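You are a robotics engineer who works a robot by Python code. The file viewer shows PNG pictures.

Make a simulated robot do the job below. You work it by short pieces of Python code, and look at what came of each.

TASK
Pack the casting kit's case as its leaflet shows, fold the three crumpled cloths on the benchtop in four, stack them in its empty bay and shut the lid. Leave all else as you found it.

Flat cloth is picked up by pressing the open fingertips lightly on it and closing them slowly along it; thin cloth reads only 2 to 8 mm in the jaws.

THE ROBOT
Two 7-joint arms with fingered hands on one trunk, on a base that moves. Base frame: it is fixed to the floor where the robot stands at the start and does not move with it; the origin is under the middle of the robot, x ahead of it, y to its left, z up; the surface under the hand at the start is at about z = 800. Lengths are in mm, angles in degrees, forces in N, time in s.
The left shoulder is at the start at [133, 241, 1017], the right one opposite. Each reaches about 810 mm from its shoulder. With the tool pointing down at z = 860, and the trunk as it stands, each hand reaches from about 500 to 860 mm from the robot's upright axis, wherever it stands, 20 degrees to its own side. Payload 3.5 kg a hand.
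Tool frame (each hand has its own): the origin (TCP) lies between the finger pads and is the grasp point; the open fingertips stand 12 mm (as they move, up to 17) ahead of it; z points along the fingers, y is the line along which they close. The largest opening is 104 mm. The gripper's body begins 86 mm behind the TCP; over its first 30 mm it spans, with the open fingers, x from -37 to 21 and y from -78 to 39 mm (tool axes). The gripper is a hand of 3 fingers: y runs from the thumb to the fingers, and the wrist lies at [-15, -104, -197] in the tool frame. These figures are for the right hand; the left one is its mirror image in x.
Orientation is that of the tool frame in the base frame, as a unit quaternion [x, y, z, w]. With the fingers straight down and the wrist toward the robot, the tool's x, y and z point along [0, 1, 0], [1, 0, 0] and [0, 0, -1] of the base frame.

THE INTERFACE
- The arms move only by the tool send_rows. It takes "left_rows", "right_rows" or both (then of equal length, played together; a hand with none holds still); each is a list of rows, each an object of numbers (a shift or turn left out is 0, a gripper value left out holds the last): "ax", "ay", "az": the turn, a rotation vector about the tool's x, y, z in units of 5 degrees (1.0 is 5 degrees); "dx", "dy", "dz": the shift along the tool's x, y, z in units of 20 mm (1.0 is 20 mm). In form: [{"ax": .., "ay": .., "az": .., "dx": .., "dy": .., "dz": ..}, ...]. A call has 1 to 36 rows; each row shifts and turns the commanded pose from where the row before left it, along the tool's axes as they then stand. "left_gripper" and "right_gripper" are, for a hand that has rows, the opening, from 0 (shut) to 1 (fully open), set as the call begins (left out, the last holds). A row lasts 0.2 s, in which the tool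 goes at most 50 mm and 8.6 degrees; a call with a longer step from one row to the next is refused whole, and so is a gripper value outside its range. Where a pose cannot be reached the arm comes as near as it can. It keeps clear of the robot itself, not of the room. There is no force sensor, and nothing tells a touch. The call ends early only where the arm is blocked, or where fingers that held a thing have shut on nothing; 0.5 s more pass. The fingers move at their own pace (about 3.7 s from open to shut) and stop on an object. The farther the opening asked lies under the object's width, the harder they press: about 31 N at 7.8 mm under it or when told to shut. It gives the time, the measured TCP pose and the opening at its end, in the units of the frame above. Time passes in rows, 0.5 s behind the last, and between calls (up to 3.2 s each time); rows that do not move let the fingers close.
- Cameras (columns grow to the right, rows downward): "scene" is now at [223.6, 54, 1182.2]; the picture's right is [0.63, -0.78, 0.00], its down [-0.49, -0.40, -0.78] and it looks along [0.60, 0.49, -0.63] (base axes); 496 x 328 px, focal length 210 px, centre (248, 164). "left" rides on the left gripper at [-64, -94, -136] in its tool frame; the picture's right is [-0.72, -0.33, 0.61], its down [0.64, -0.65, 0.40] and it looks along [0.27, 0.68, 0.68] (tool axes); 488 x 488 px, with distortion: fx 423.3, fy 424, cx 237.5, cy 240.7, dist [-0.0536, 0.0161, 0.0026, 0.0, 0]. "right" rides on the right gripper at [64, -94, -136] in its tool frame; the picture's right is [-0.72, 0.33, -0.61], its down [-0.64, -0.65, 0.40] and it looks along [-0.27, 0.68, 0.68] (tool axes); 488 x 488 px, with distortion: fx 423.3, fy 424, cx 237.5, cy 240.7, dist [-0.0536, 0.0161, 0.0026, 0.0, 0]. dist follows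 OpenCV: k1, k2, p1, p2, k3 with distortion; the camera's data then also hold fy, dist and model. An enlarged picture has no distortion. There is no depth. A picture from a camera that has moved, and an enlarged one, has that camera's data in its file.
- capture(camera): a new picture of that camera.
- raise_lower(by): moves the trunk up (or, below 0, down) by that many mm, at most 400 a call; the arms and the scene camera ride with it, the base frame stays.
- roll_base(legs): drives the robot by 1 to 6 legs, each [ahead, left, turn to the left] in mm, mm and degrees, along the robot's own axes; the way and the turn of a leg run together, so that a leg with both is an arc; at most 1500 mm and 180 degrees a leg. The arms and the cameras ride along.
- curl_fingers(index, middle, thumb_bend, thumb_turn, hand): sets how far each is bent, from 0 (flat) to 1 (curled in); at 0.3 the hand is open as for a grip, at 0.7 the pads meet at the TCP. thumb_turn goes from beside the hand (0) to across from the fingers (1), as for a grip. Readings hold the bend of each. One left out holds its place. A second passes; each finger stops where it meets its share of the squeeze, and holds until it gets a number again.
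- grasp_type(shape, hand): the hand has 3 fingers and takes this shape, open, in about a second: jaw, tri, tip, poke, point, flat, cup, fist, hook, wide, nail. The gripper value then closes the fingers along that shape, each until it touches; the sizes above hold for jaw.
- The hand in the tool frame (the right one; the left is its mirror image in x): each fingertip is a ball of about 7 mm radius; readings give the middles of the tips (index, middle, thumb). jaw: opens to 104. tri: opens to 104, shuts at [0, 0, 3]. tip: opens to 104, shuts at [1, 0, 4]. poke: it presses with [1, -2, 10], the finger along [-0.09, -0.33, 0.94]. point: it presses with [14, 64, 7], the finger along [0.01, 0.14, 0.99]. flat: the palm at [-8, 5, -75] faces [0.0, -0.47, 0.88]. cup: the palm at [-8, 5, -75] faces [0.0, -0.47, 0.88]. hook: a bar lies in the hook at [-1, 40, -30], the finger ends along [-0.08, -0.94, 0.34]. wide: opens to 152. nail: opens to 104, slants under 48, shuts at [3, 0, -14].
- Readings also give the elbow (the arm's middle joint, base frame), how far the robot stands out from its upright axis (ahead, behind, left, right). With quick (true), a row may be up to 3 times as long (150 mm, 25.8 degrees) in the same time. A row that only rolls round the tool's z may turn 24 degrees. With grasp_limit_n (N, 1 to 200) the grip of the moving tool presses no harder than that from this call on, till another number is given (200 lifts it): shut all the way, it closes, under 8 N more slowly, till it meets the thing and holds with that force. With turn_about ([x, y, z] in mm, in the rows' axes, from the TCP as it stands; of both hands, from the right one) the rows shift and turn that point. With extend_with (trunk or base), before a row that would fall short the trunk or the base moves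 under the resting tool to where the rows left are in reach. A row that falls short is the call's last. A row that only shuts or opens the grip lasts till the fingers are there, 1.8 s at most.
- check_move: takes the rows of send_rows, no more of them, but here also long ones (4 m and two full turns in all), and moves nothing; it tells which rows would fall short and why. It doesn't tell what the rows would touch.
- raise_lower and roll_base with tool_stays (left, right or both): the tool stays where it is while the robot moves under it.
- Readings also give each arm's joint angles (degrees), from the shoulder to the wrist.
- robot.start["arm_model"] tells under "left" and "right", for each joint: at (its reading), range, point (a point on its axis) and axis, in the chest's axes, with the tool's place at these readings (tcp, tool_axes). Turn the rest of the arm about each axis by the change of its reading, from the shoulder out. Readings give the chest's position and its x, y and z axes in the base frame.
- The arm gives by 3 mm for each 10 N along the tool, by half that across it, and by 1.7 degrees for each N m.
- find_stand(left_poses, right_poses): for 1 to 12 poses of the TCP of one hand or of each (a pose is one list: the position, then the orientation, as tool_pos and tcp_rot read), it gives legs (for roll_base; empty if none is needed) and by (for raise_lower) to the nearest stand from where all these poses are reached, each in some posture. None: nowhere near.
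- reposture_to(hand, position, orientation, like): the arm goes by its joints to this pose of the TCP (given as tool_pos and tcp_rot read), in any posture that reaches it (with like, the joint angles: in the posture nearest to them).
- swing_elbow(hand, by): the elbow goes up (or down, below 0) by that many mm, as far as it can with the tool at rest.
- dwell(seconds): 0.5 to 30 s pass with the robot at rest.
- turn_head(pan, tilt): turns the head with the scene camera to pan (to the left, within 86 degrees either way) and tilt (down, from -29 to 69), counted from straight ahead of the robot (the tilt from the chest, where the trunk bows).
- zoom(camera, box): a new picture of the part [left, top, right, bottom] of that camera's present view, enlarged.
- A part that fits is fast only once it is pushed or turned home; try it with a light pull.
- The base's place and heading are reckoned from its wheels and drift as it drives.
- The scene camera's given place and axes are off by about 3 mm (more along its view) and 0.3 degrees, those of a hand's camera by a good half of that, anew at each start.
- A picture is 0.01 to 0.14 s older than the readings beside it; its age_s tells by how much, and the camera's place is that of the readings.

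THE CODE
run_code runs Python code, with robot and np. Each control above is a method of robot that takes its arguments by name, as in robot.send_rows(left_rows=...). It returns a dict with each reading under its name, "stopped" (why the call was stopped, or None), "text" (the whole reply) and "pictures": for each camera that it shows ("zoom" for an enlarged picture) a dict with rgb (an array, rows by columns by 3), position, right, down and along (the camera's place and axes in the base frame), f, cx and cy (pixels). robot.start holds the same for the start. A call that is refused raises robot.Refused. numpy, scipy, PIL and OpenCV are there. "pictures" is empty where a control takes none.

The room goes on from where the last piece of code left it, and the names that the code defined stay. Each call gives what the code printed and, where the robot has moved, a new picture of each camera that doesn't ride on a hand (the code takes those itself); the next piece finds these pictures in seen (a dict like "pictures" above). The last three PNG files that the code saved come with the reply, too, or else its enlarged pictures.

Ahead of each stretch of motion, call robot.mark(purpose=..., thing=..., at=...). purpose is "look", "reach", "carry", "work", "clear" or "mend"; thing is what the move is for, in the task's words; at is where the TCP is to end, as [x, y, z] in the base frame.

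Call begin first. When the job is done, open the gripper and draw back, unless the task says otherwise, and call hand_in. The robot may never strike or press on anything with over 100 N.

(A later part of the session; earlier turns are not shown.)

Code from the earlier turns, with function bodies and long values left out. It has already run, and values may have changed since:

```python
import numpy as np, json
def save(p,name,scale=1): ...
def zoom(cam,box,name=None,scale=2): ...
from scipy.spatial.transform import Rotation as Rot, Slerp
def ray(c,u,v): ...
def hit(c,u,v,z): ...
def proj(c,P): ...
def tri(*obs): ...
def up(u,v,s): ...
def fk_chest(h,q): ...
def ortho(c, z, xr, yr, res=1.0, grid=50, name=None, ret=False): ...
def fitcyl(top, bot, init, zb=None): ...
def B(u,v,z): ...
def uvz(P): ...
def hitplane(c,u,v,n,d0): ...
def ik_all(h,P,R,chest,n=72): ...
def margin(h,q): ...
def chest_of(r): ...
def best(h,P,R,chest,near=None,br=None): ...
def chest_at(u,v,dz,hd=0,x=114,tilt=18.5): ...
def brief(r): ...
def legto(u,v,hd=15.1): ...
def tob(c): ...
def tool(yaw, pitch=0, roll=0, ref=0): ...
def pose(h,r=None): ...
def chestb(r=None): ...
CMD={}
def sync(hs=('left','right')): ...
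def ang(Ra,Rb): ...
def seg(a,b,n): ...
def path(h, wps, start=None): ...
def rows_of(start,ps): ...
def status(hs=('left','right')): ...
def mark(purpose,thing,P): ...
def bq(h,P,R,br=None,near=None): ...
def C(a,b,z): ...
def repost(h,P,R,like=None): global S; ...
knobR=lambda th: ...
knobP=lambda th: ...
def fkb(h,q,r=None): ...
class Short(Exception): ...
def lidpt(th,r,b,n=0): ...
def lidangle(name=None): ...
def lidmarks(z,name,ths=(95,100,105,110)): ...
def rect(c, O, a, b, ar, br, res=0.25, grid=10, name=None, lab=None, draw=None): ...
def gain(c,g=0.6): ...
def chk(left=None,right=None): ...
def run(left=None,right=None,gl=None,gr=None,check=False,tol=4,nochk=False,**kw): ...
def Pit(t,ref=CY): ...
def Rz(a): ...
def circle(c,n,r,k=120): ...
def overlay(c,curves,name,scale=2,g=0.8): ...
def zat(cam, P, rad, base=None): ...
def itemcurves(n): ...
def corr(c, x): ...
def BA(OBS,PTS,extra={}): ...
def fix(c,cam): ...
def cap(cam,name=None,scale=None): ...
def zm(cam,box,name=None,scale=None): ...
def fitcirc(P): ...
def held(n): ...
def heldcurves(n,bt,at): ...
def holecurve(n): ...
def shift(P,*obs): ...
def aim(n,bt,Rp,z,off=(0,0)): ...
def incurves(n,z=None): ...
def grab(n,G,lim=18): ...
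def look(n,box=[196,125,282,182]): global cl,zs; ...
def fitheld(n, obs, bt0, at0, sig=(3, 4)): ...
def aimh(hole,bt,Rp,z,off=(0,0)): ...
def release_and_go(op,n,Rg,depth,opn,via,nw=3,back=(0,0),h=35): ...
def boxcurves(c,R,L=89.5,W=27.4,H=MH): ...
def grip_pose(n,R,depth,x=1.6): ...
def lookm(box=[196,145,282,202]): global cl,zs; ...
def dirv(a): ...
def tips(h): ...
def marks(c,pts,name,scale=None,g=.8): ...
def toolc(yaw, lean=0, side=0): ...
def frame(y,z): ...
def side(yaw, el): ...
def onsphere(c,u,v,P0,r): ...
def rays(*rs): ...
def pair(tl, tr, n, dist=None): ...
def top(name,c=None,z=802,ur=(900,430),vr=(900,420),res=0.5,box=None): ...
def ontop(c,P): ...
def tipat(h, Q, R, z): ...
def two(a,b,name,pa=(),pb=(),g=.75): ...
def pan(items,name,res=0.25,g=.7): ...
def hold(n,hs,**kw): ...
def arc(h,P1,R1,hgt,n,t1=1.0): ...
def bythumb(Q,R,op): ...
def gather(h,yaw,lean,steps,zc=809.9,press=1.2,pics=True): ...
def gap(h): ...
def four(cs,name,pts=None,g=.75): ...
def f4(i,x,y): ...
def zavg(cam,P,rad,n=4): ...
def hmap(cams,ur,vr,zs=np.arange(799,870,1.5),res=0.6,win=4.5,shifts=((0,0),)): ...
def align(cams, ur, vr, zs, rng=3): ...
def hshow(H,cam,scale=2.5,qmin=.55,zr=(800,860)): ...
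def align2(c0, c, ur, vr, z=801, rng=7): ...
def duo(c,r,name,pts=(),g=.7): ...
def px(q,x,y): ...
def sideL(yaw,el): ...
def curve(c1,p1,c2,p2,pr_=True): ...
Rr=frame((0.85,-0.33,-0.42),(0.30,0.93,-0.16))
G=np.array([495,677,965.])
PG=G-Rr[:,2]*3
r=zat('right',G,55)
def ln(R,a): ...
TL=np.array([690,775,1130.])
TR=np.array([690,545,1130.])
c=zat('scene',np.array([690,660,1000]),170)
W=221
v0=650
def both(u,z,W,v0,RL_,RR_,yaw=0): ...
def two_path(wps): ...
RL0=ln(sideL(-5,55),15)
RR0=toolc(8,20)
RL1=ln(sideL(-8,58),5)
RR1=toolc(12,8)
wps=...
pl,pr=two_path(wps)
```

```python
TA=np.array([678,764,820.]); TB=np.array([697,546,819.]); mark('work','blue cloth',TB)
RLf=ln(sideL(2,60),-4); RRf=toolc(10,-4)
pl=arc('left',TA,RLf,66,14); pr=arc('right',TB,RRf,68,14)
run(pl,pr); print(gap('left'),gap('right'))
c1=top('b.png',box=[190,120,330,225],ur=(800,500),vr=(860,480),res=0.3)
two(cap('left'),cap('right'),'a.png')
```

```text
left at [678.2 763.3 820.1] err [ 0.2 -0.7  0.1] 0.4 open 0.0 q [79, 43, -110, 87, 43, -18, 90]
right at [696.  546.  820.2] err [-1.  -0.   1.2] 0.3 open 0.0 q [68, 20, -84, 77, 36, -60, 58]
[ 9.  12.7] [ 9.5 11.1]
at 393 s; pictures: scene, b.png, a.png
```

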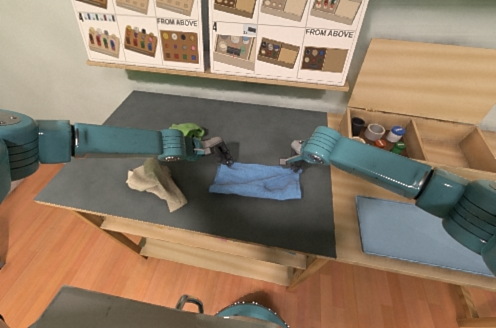

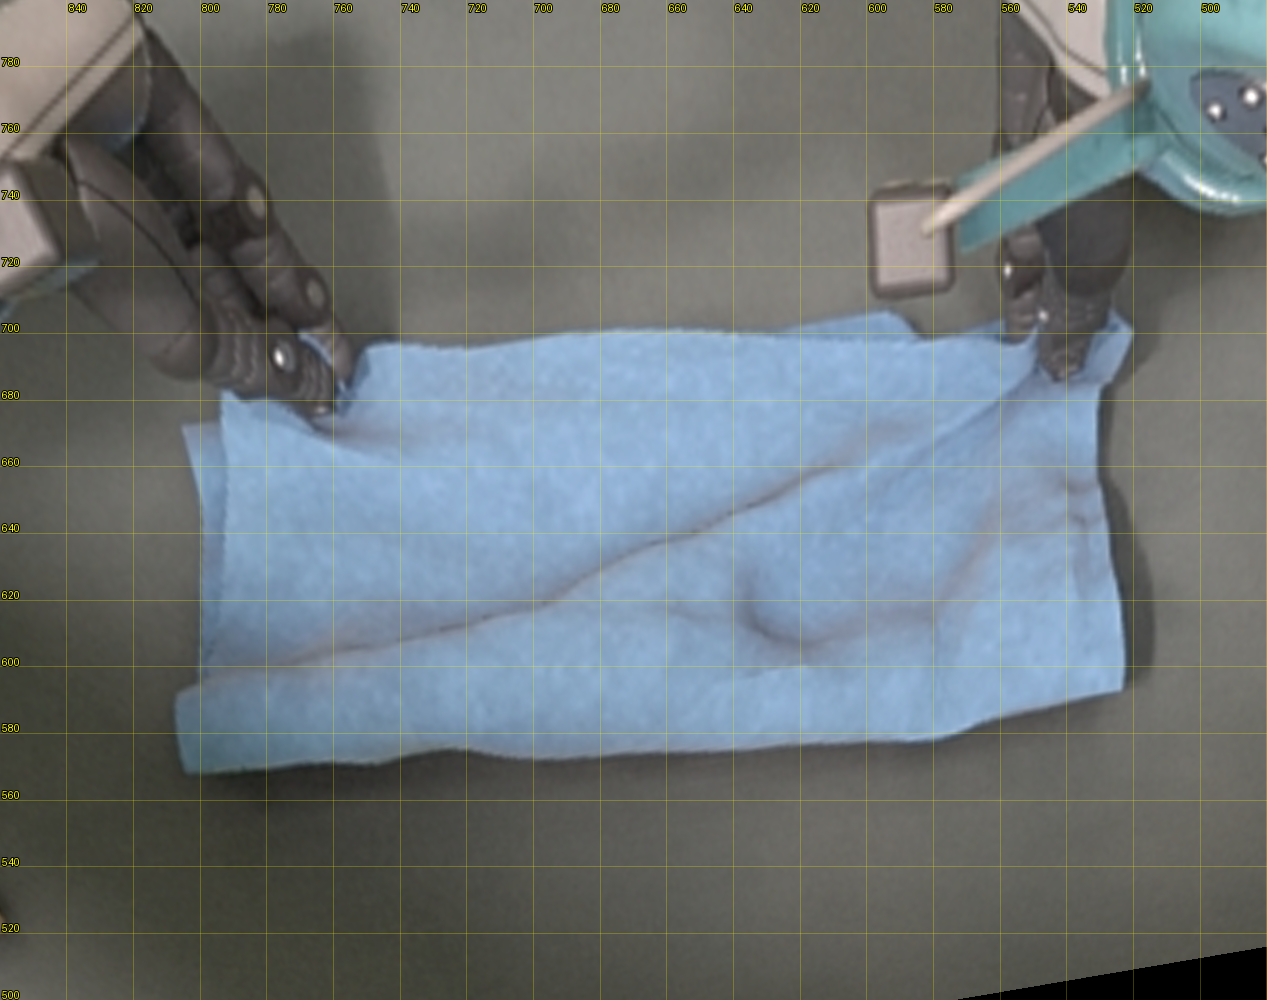

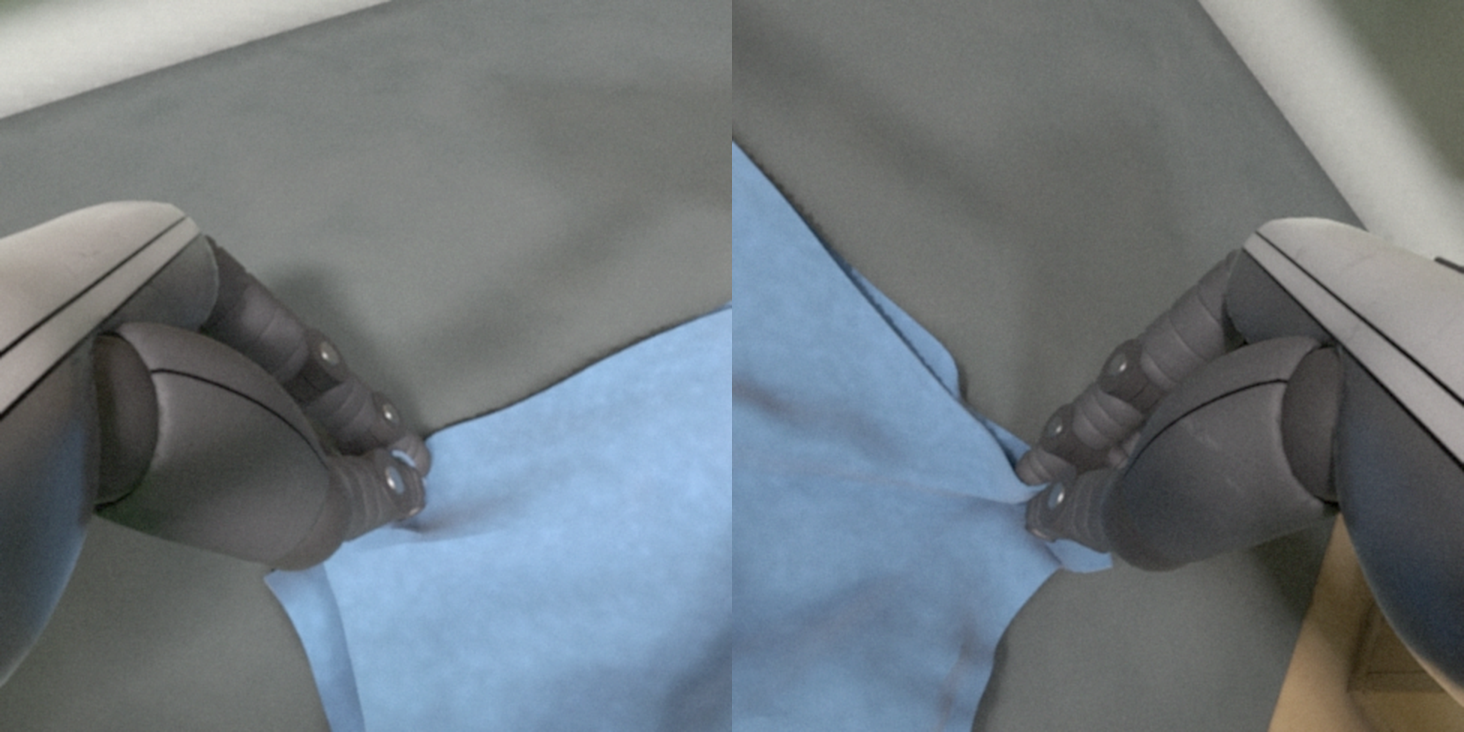

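```python
TA2=TA+[-9,0,-1]; TB2=TB+[-10,1,-1]
pl=path('left',[(TA+[-16,0,12],None,8,2),(TA2,None,8,2)]); pr=path('right',[(TB+[-17,1,12],None,8,2),(TB2,None,8,2)])
run(pl,pr,quiet=True)
mark('clear','blue cloth',TB2+[8,-8,50])
pl=[CMD['left']]+path('left',[(TA2+[6,4,5],None,4,2),(TA2+[14,22,50],None,16,3)]); pr=[CMD['right']]+path('right',[(TB2+[6,0,5],None,4,2),(TB2+[14,-4,52],None,16,3)])
run(pl,pr,gl=24,gr=24)
c1=top('b.png',box=[190,120,330,225],ur=(800,500),vr=(860,480),res=0.3)
two(cap('left'),cap('right'),'a.png')
```

```text
left at [682.9 786.6 869.3] err [-0.1  0.6  0.3] 0.4 open 25.4 q [90, 47, -117, 92, 54, -18, 85]
right at [700.5 541.9 870.5] err [-0.5 -1.1  0.5] 0.3 open 25.7 q [73, 22, -83, 83, 41, -66, 58]
at 397 s; pictures: scene, b.png, a.png
```

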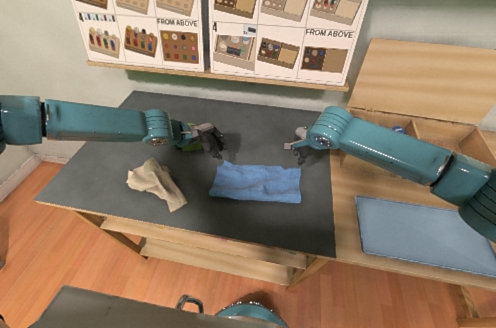

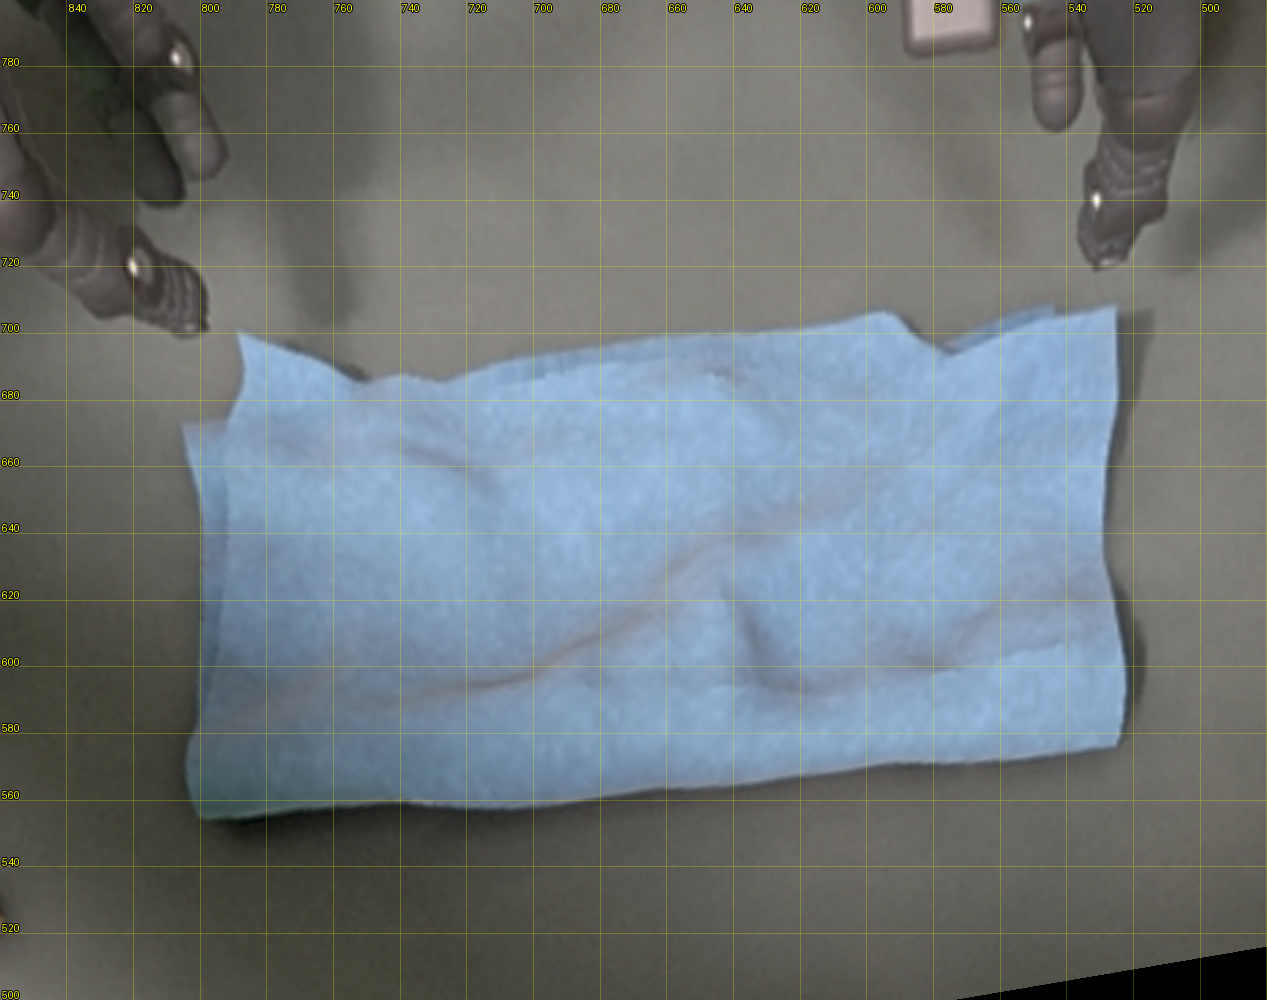

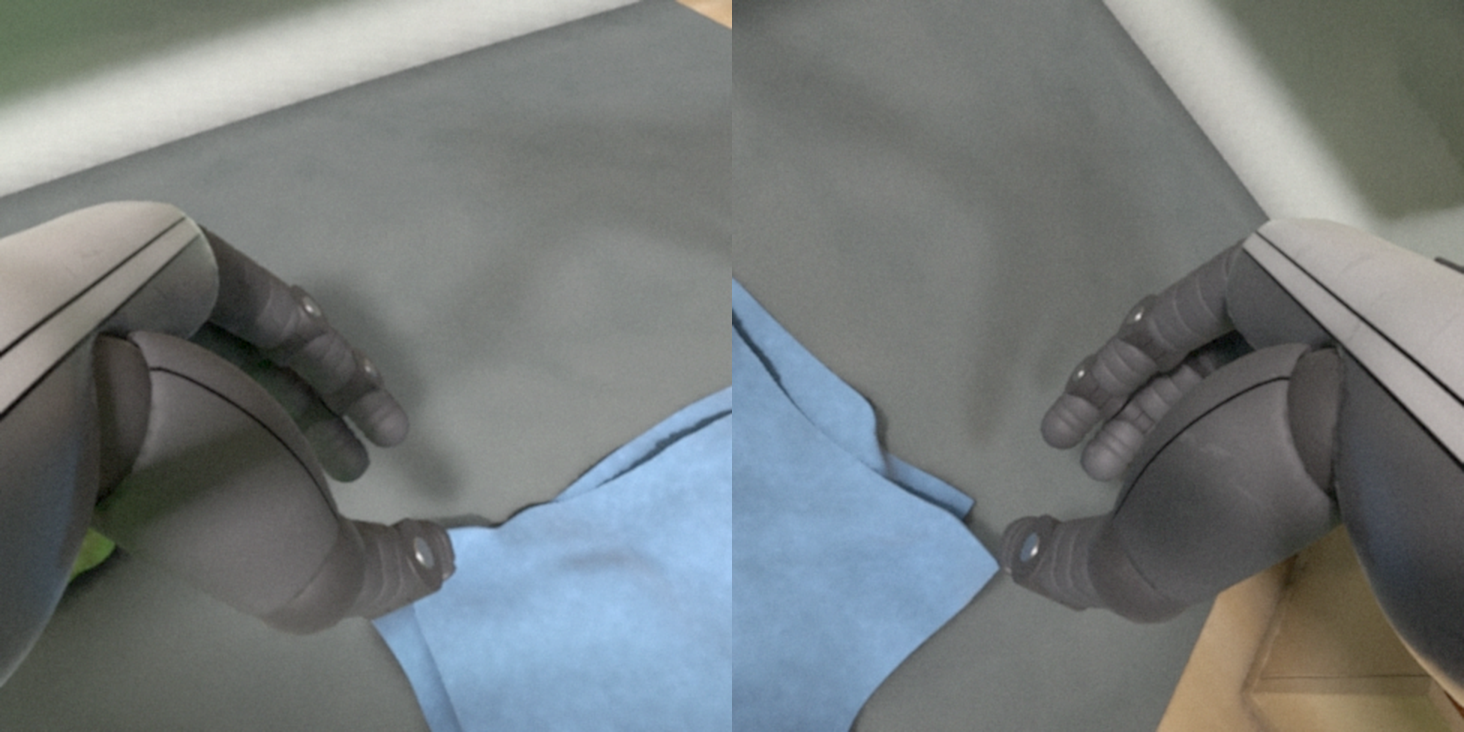

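```python
mark('reach','blue cloth',(690,667,850))
S=robot.roll_base(legs=[legto(192,612)]); sync(); print(S['stopped'],S['robot x, y, heading'])
c1=top('b.png',box=[195,135,335,245],ur=(760,500),vr=(860,480),res=0.3)
PM=np.array([578,664,852.]); PO=np.array([690,667,852.]); RM=toolc(-86,1.5); RO=toolc(95,2)
pl=path('left',[((660,760,885),toolc(-40,3),25),(PM,RM,20)]); pr=path('right',[((730,590,885),toolc(50,3),25),(PO,RO,20)])
print(len(pl),len(pr),chk(pl,pr))
```

```text
None [19.2, 642.8, 15.6]
14 11 (True, '14 rows: every row is in reach')
at 399 s; pictures: scene, b.png
```

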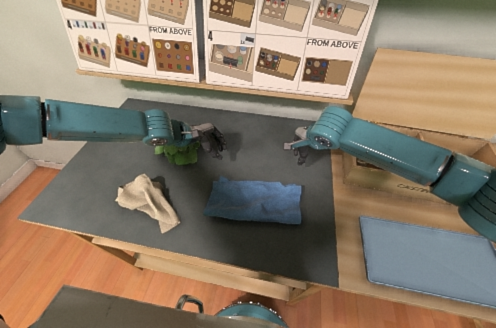

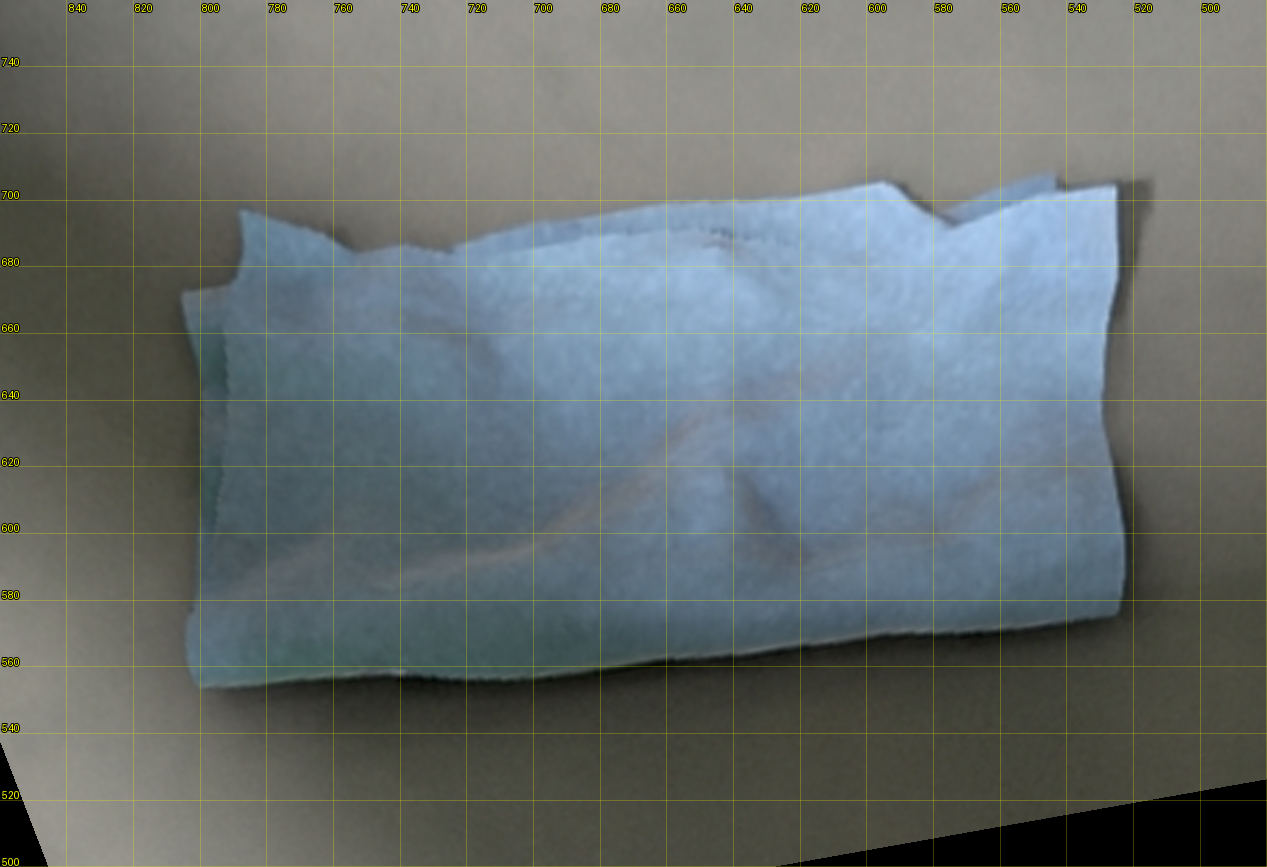

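```python
pr=path('right',[((730,590,885),toolc(50,3),25,7),(PO,RO,20,7)])
run(pl,pr,gl=50,gr=50)
l=zavg('left',[580,664,806],70,2); r=zavg('right',[690,667,806],70,2)
pan([(l,808,(740,590),(640,520)),(r,804,(740,590),(750,630))],'a.png',res=.21)
print(S['left_fingertips'],S['right_fingertips'])
```

```text
left at [578.6 663.6 851.7] err [ 0.6 -0.4 -0.3] 0.2 open 48.0 q [111, 18, -147, 108, 49, 3, 38]
right at [690.  666.7 851.2] err [-0.  -0.3 -0.8] 0.3 open 49.9 q [72, 9, -82, 61, 98, -55, -55]
[[-6.5, 32.3, 4.2], [11.3, 31.7, 3.2], [-0.1, -32.6, 2.8]] [[5.8, 32.5, 5.3], [-11.3, 31.6, 2.9], [0.8, -32.6, 2.4]]
at 402 s; pictures: scene, a.png
```

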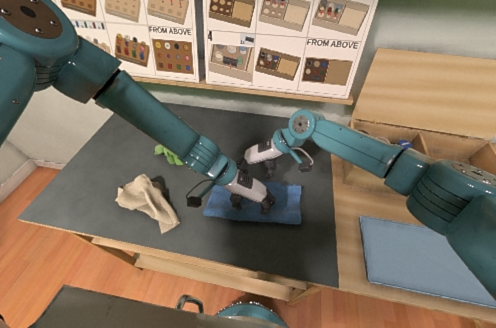

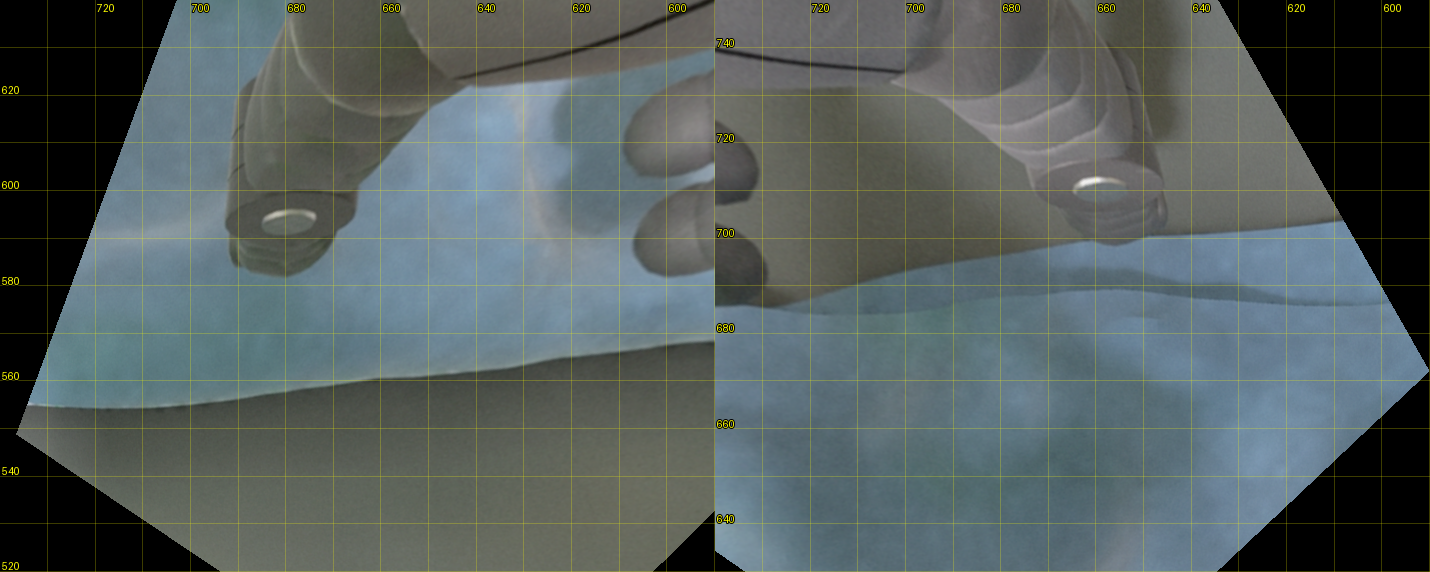

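```python
GS={}
def gstep(h,op_):
    g=GS[h]; T=np.array(S[h+'_fingertips']); f=T[0] if g.get('index') else (T[0]+T[1])/2; t=T[2]; sep=f[1]-t[1]
    lean=float(np.clip(np.degrees(np.arctan2(f[2]-t[2]+g['zf']-g['zt'],max(sep,30))),-4,7)); R=toolc(g['yaw'],lean)
    m=(f+t)/2; m[0]=0; m[1]=0; P=np.array(g['P'],float)+dirv(g['yaw'])*g['anchor']*(g['op0']-op_)/2; P[2]=(g['zf']+g['zt'])/2-g['press']-(R@((f+t)/2))[2]
    return P,R
def gather2(steps,pics=True):
    ims=[]
    for op_ in steps:
        kw={}
        for h in GS: kw[h]=seg(CMD[h],gstep(h,op_),2); kw['g'+h[0]]=op_
        try: run(nochk=True,quiet=True,tol=8,**kw)
        except Short as e: print('!',e)
        for h in GS: print(op_,h,'open',S[h+'_opening'],'dz %.1f'%(pose(h)[0][2]-CMD[h][0][2]),tips(h).round(1).tolist())
        if pics: ims.append([zat(h,pose(h)[0],65) for h in GS])
    return ims
GS={'left':dict(P=(575,665,0),yaw=-84.5,zf=812,zt=812,press=1.3,anchor=0,op0=50),'right':dict(P=(687.4,667,0),yaw=100,zf=811.7,zt=810,press=1.2,anchor=1,op0=50,index=True)}
tl=gstep('left',50); tr=gstep('right',50); print(tl[0],tr[0])
mark('work','blue cloth',tr[0])
pl=path('left',[(tl[0]+[0,0,10],tl[1],99,3),(tl[0],tl[1],99,3)]); pr=path('right',[(tr[0]+[0,0,10],tr[1],99,3),(tr[0],tr[1],99,3)])
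run(pl,pr,tol=7); print(tips('left').round(1),tips('right').round(1))
ims=gather2([38,26])
two(*ims[0],'a.png'); two(*ims[1],'b.png')
```

```text
[575.   665.   813.95] [687.4  667.   813.49]
left at [575.8 664.5 814. ] err [ 0.8 -0.5  0. ] 0.3 open 48.0 q [103, 20, -144, 104, 47, 0, 36]
right at [687.9 667.2 814.9] err [0.5 0.2 1.4] 0.3 open 50.2 q [67, 4, -79, 50, 101, -57, -70]
[[572.4 631.7 810.4]
 [590.1 634.  811.3]
 [572.6 696.9 810.6]] [[676.5 698.5 811.7]
 [693.5 700.4 814.1]
 [692.7 635.2 810.4]]
38 left open 31.4 dz -0.6 [[571.4, 646.1, 810.6], [589.1, 642.2, 810.7], [572.9, 676.6, 813.6]]
38 right open 44.4 dz 1.4 [[676.5, 695.5, 812.3], [693.2, 699.0, 812.6], [693.2, 637.3, 810.0]]
26 left open 25.0 dz 2.9 [[572.5, 642.3, 812.9], [589.9, 644.7, 813.4], [574.3, 681.0, 809.8]]
26 right open 40.8 dz 2.0 [[674.3, 702.8, 812.3], [690.9, 706.3, 812.6], [690.3, 647.6, 809.6]]
at 407 s; pictures: scene, a.png, b.png
```

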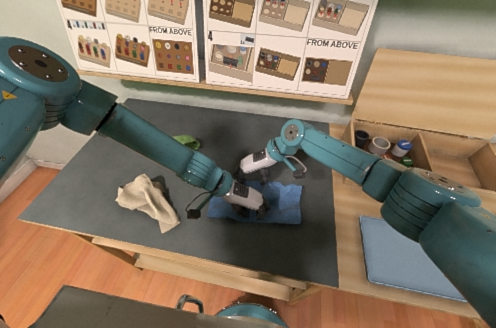

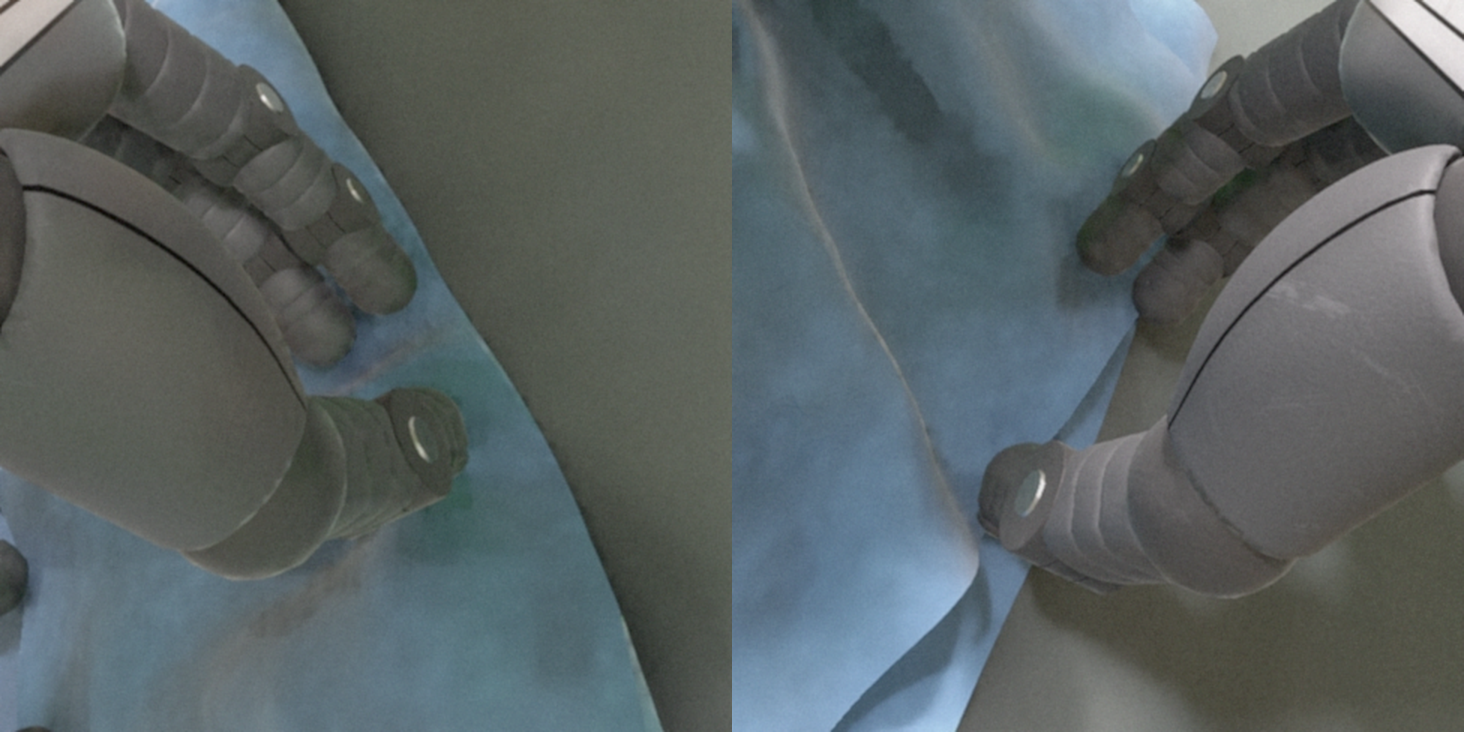

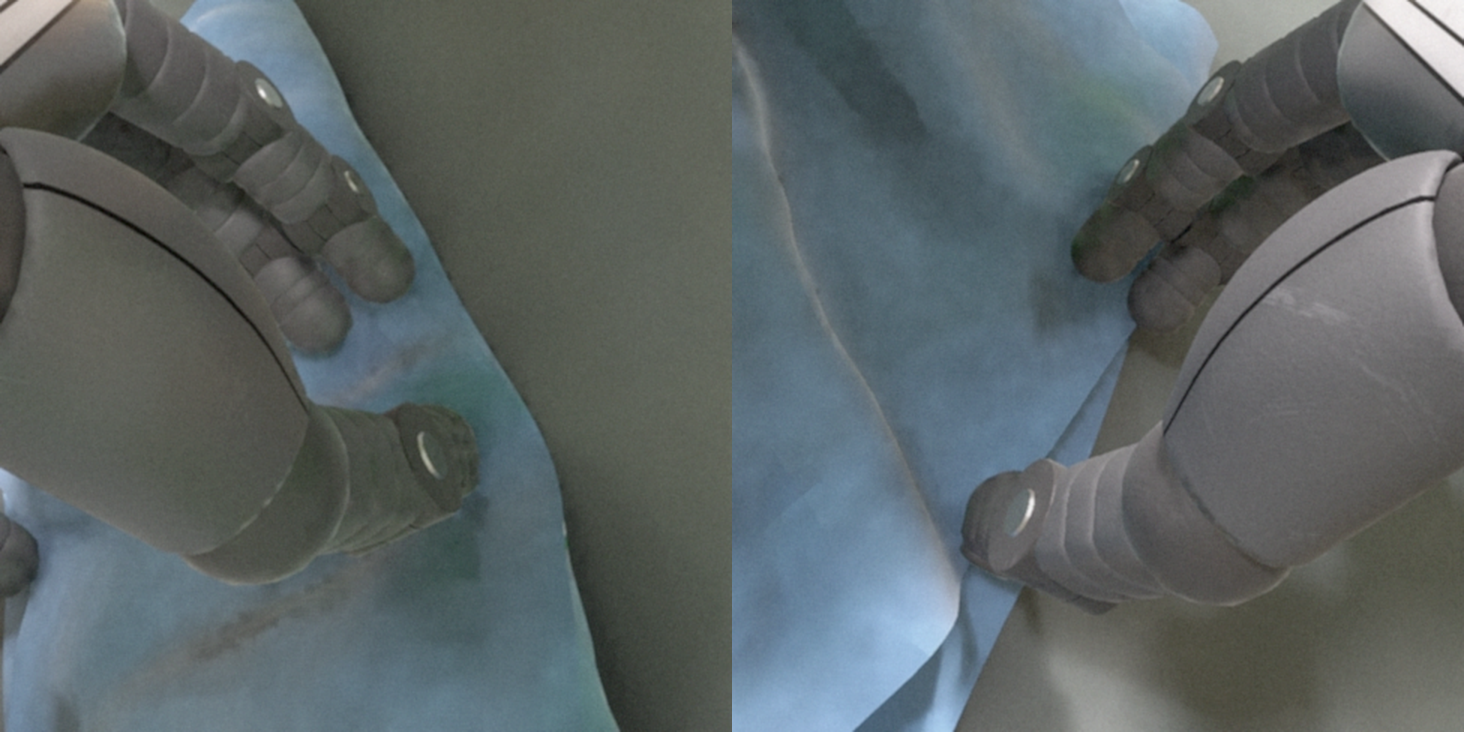

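```python
RLp=toolc(-84.5,14); RRp=toolc(95.5,14); mark('mend','blue cloth',(588,606,830))
pl=path('left',[(CMD['left'][0]+[0,0,16],None,8),((574,724,832),RLp,16,6)]); pr=path('right',[(CMD['right'][0]+[0,0,16],None,8),((670,615,838),None,20,3),((587,600,832),RRp,25,4)])
run(pl,pr,gl=0,gr=0)
c1=top('b.png',box=[195,135,335,245],ur=(760,500),vr=(860,480),res=0.3)
two(cap('left'),cap('right'),'a.png')
```

```text
left at [574.8 723.9 831.9] err [ 0.8 -0.1 -0.1] 0.2 open 0.0 q [102, 37, -146, 106, 39, 16, 29]
right at [587.5 599.9 831.8] err [ 0.5 -0.1 -0.2] 0.3 open 37.7 q [58, 34, -80, 95, 98, -42, -56]
at 412 s; pictures: scene, b.png, a.png
```

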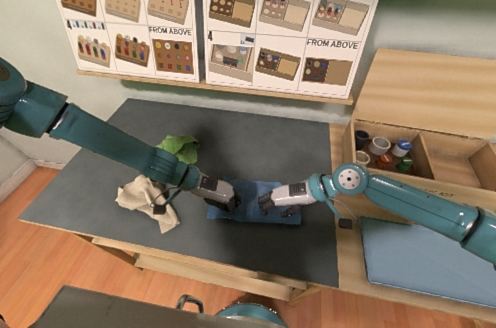

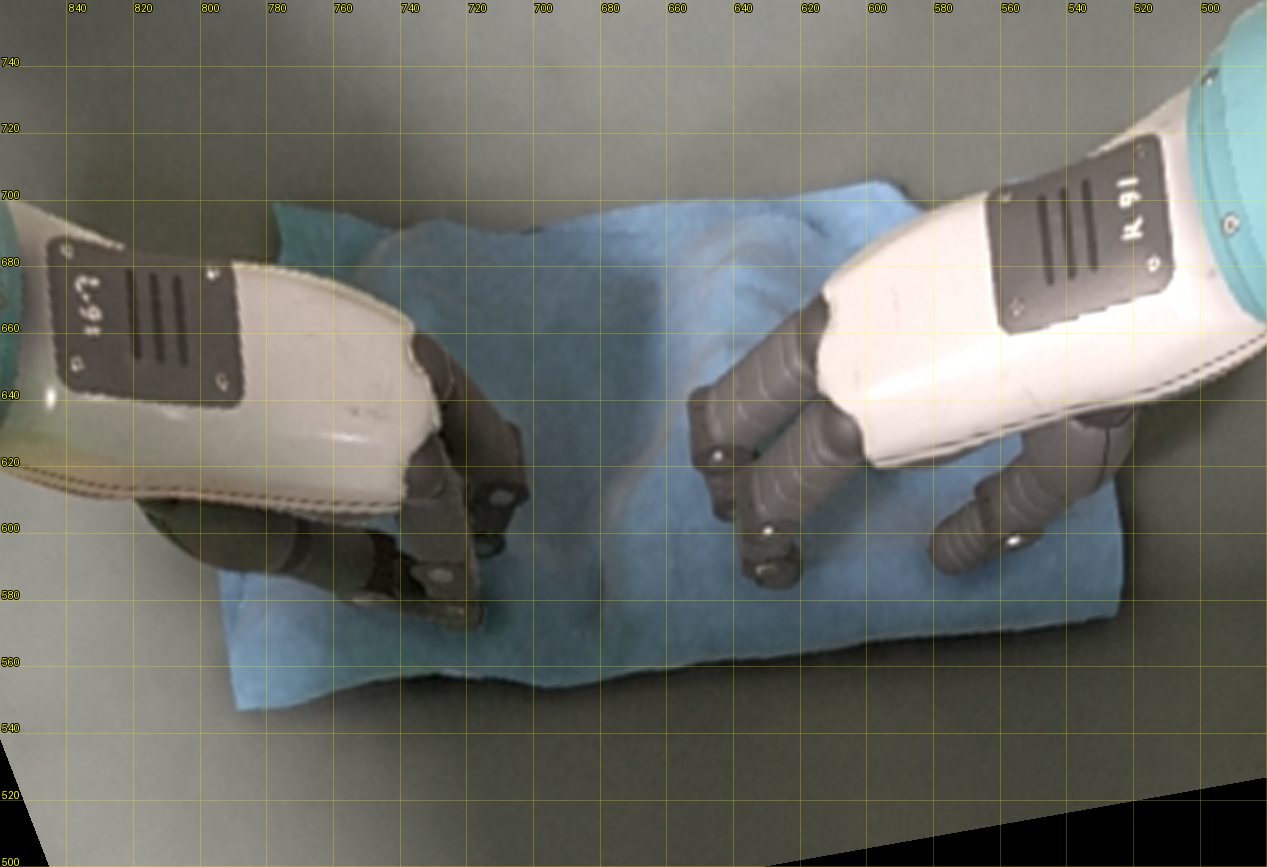

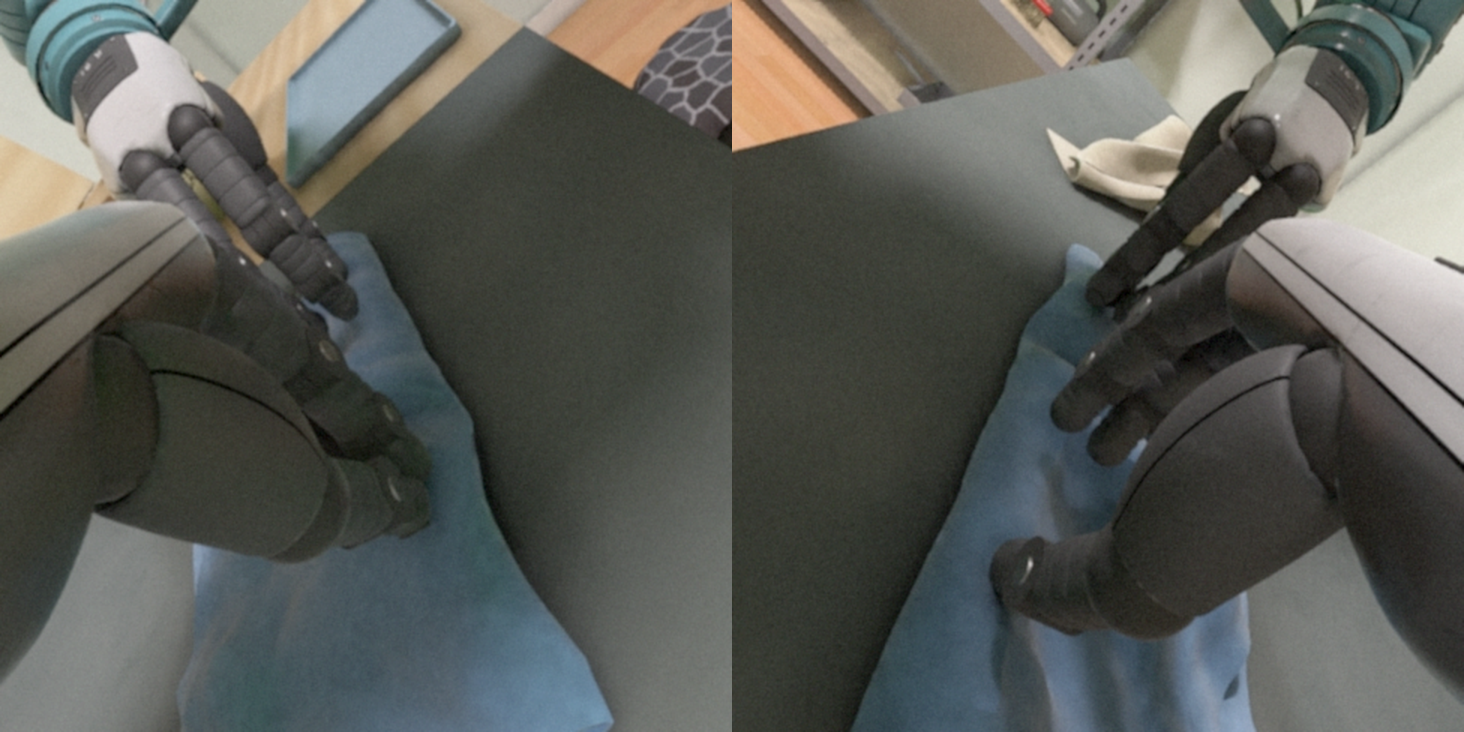

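```python
print(S['text'])
hold(2,['right'],gr=0,grasp_limit_n=200)
```

```text
clock: 409.5
left_tool_pos: [366.4, 848.7, 831.9]
left_tcp_rot: [0.976, 0.178, 0.02, 0.12]
left_opening: 0.0
left_shape: jaw
left_bend: [0.69, 0.71, 0.7, 1.0]
left_fingertips: [[-6.2, 5.5, 4.8], [10.2, 2.6, 4.2], [0.7, -5.2, 3.7]]
left_joint angles: [101.8, 37.2, -146.2, 105.6, 38.7, 15.5, 29.3]
left_elbow: [215.0, 1119.0, 1221.0]
right_tool_pos: [410.9, 732.2, 831.8]
right_tcp_rot: [-0.177, 0.977, 0.12, -0.019]
right_opening: 37.7
right_shape: jaw
right_bend: [0.55, 0.56, 0.55, 1.0]
right_fingertips: [[6.4, 25.4, 4.1], [-10.6, 26.0, 3.9], [0.0, -26.5, 2.7]]
right_joint angles: [58.1, 34.2, -80.5, 94.9, 97.7, -42.2, -55.6]
right_elbow: [388.0, 340.0, 1061.0]
left joints allow a turn about the tool's z of: [260.0, -140.0]
right joints allow a turn about the tool's z of: [140.0, -150.0]
trunk travel left (down, up): [-318.0, 436.0]
robot x, y, heading: [19.5, 642.8, 15.6]
stands out: [480.0, 240.0, 490.0, 460.0]
chest position: [63.1, 651.4, 1224.3]
chest axes: [[0.9578, 0.2642, -0.1132], [-0.2659, 0.964, -0.0001], [0.1091, 0.0302, 0.9936]]
head pan, tilt: [10.0, 51.9]
right at [587.5 599.7 831.8] err [ 0.5 -0.3 -0.2] 0.2 open 37.7 q [58, 34, -80, 95, 98, -42, -56]
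right 37.7 [[6.4, 25.4, 4.1], [-10.6, 26.0, 3.9], [0.0, -26.5, 2.7]] [833.9 834.3 822.8]
at 415 s; pictures: scene
```

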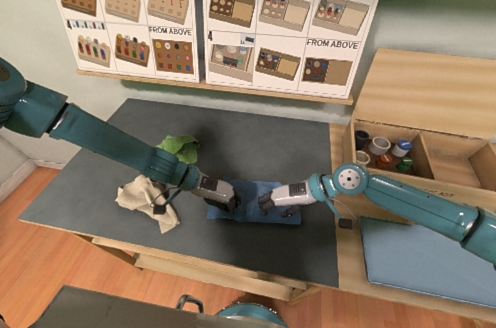

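```python
hold(1,['right'],gr=46)
hold(1,['right'],gr=0,grasp_limit_n=20)
```

```text
right at [587.5 599.7 831.8] err [ 0.5 -0.3 -0.2] 0.2 open 44.4 q [58, 34, -80, 95, 98, -42, -56]
right 44.4 [[6.9, 30.5, 4.2], [-11.2, 29.9, 3.4], [0.3, -29.7, 3.3]] [835.  835.7 821.5]
right at [587.5 599.7 831.8] err [ 0.5 -0.3 -0.2] 0.2 open 0.0 q [58, 34, -80, 95, 98, -42, -56]
right 0.0 [[6.7, 4.3, 4.2], [-11.3, 3.1, 4.3], [0.1, -7.7, 3.3]] [828.7 828.4 826.8]
at 420 s; pictures: scene
```

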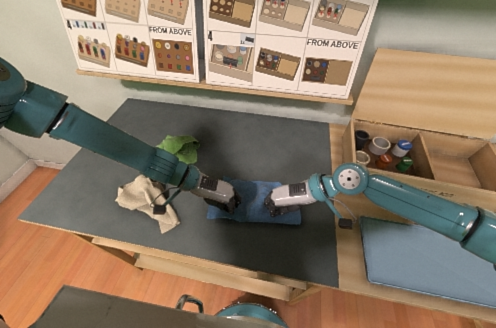

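```python
mark('work','blue cloth',(579,630,812.5))
A0=np.array([569,713,812.5]); B0=np.array([582,603,812.5]); A1=np.array([571,697,812.5]); B1=np.array([579,630,812.5])
pl=path('left',[(A0+[0,0,7],RLp,99,2),(A0,RLp,99,2),(A1,RLp,99,7)]); pr=path('right',[(B0+[0,0,7],RRp,99,2),(B0,RRp,99,2),(B1,RRp,99,7)])
try: run(pl,pr,tol=7)
except Short as e: print(e)
c1=top('b.png',box=[195,135,335,245],ur=(760,500),vr=(860,480),res=0.3)
two(cap('left'),cap('right'),'a.png')
```

```text
left at [572.8 697.2 813.7] err [1.8 0.2 1.2] 0.1 open 0.0 q [96, 35, -141, 103, 40, 12, 28]
right at [579.3 629.7 813.3] err [ 0.3 -0.3  0.8] 0.3 open 0.0 q [57, 29, -82, 92, 94, -40, -53]
at 424 s; pictures: scene, b.png, a.png
```

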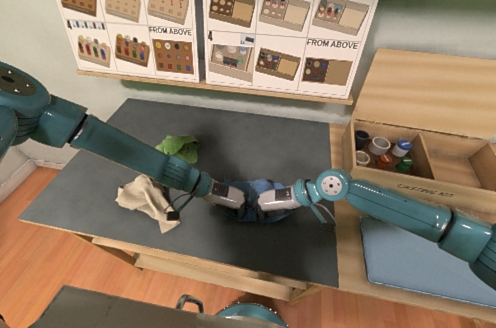

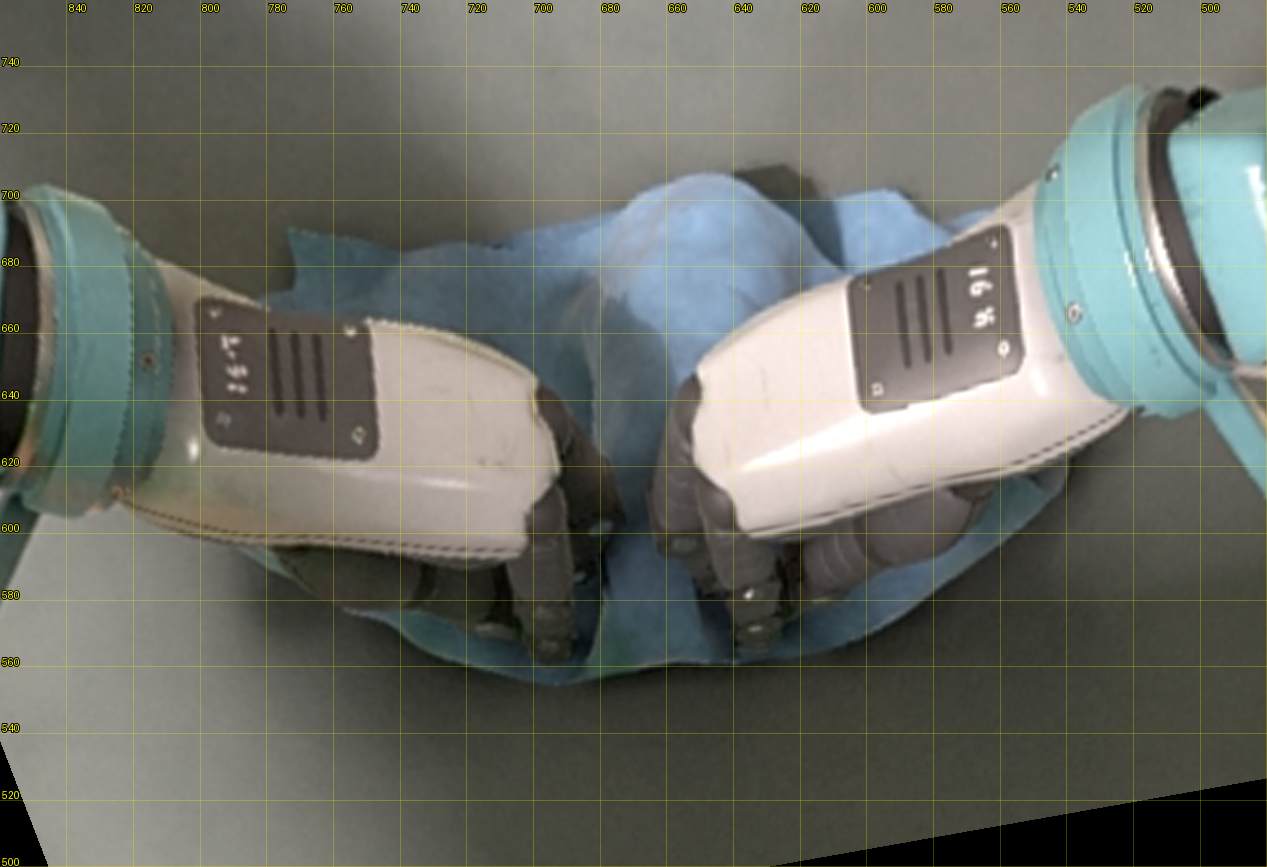

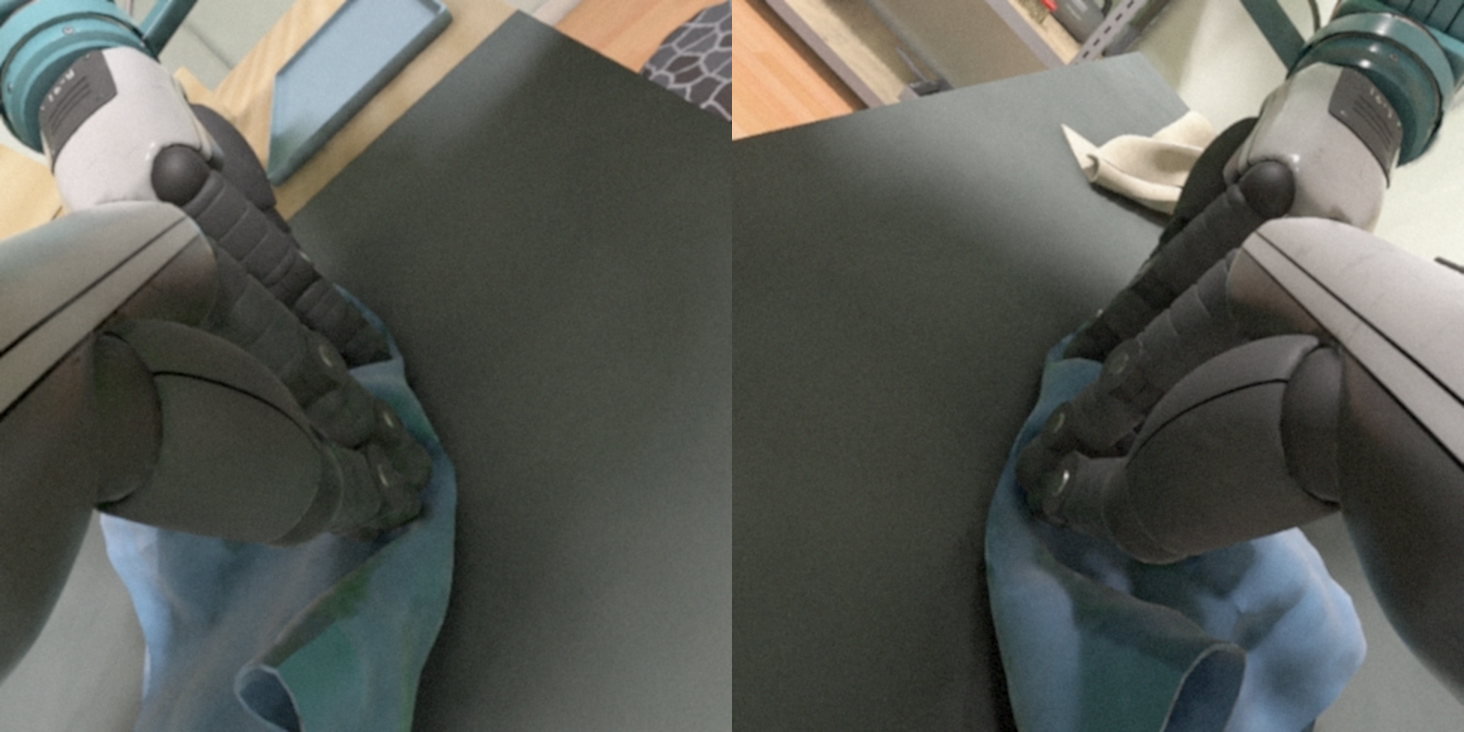

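```python
mark('mend','blue cloth',B0)
A2=A0+[-1,10,0]; B2=B0+[0,-1,0]
pl=path('left',[(A2,RLp,99,7),(A2+[0,12,30],RLp,99,3)]); pr=path('right',[(B2,RRp,99,7),(B2+[0,-12,30],RRp,99,3)])
try: run(pl,pr,tol=7)
except Short as e: print(e)
c1=top('b.png',box=[195,135,335,245],ur=(760,500),vr=(860,480),res=0.3)
two(cap('left'),cap('right'),'a.png')
```

```text
left at [568.8 734.  841.8] err [ 0.8 -1.  -0.7] 0.1 open 0.0 q [104, 40, -146, 108, 33, 15, 34]
right at [581.3 590.1 843. ] err [-0.7  0.1  0.5] 0.3 open 0.0 q [58, 37, -80, 98, 97, -43, -54]
at 428 s; pictures: scene, b.png, a.png
```

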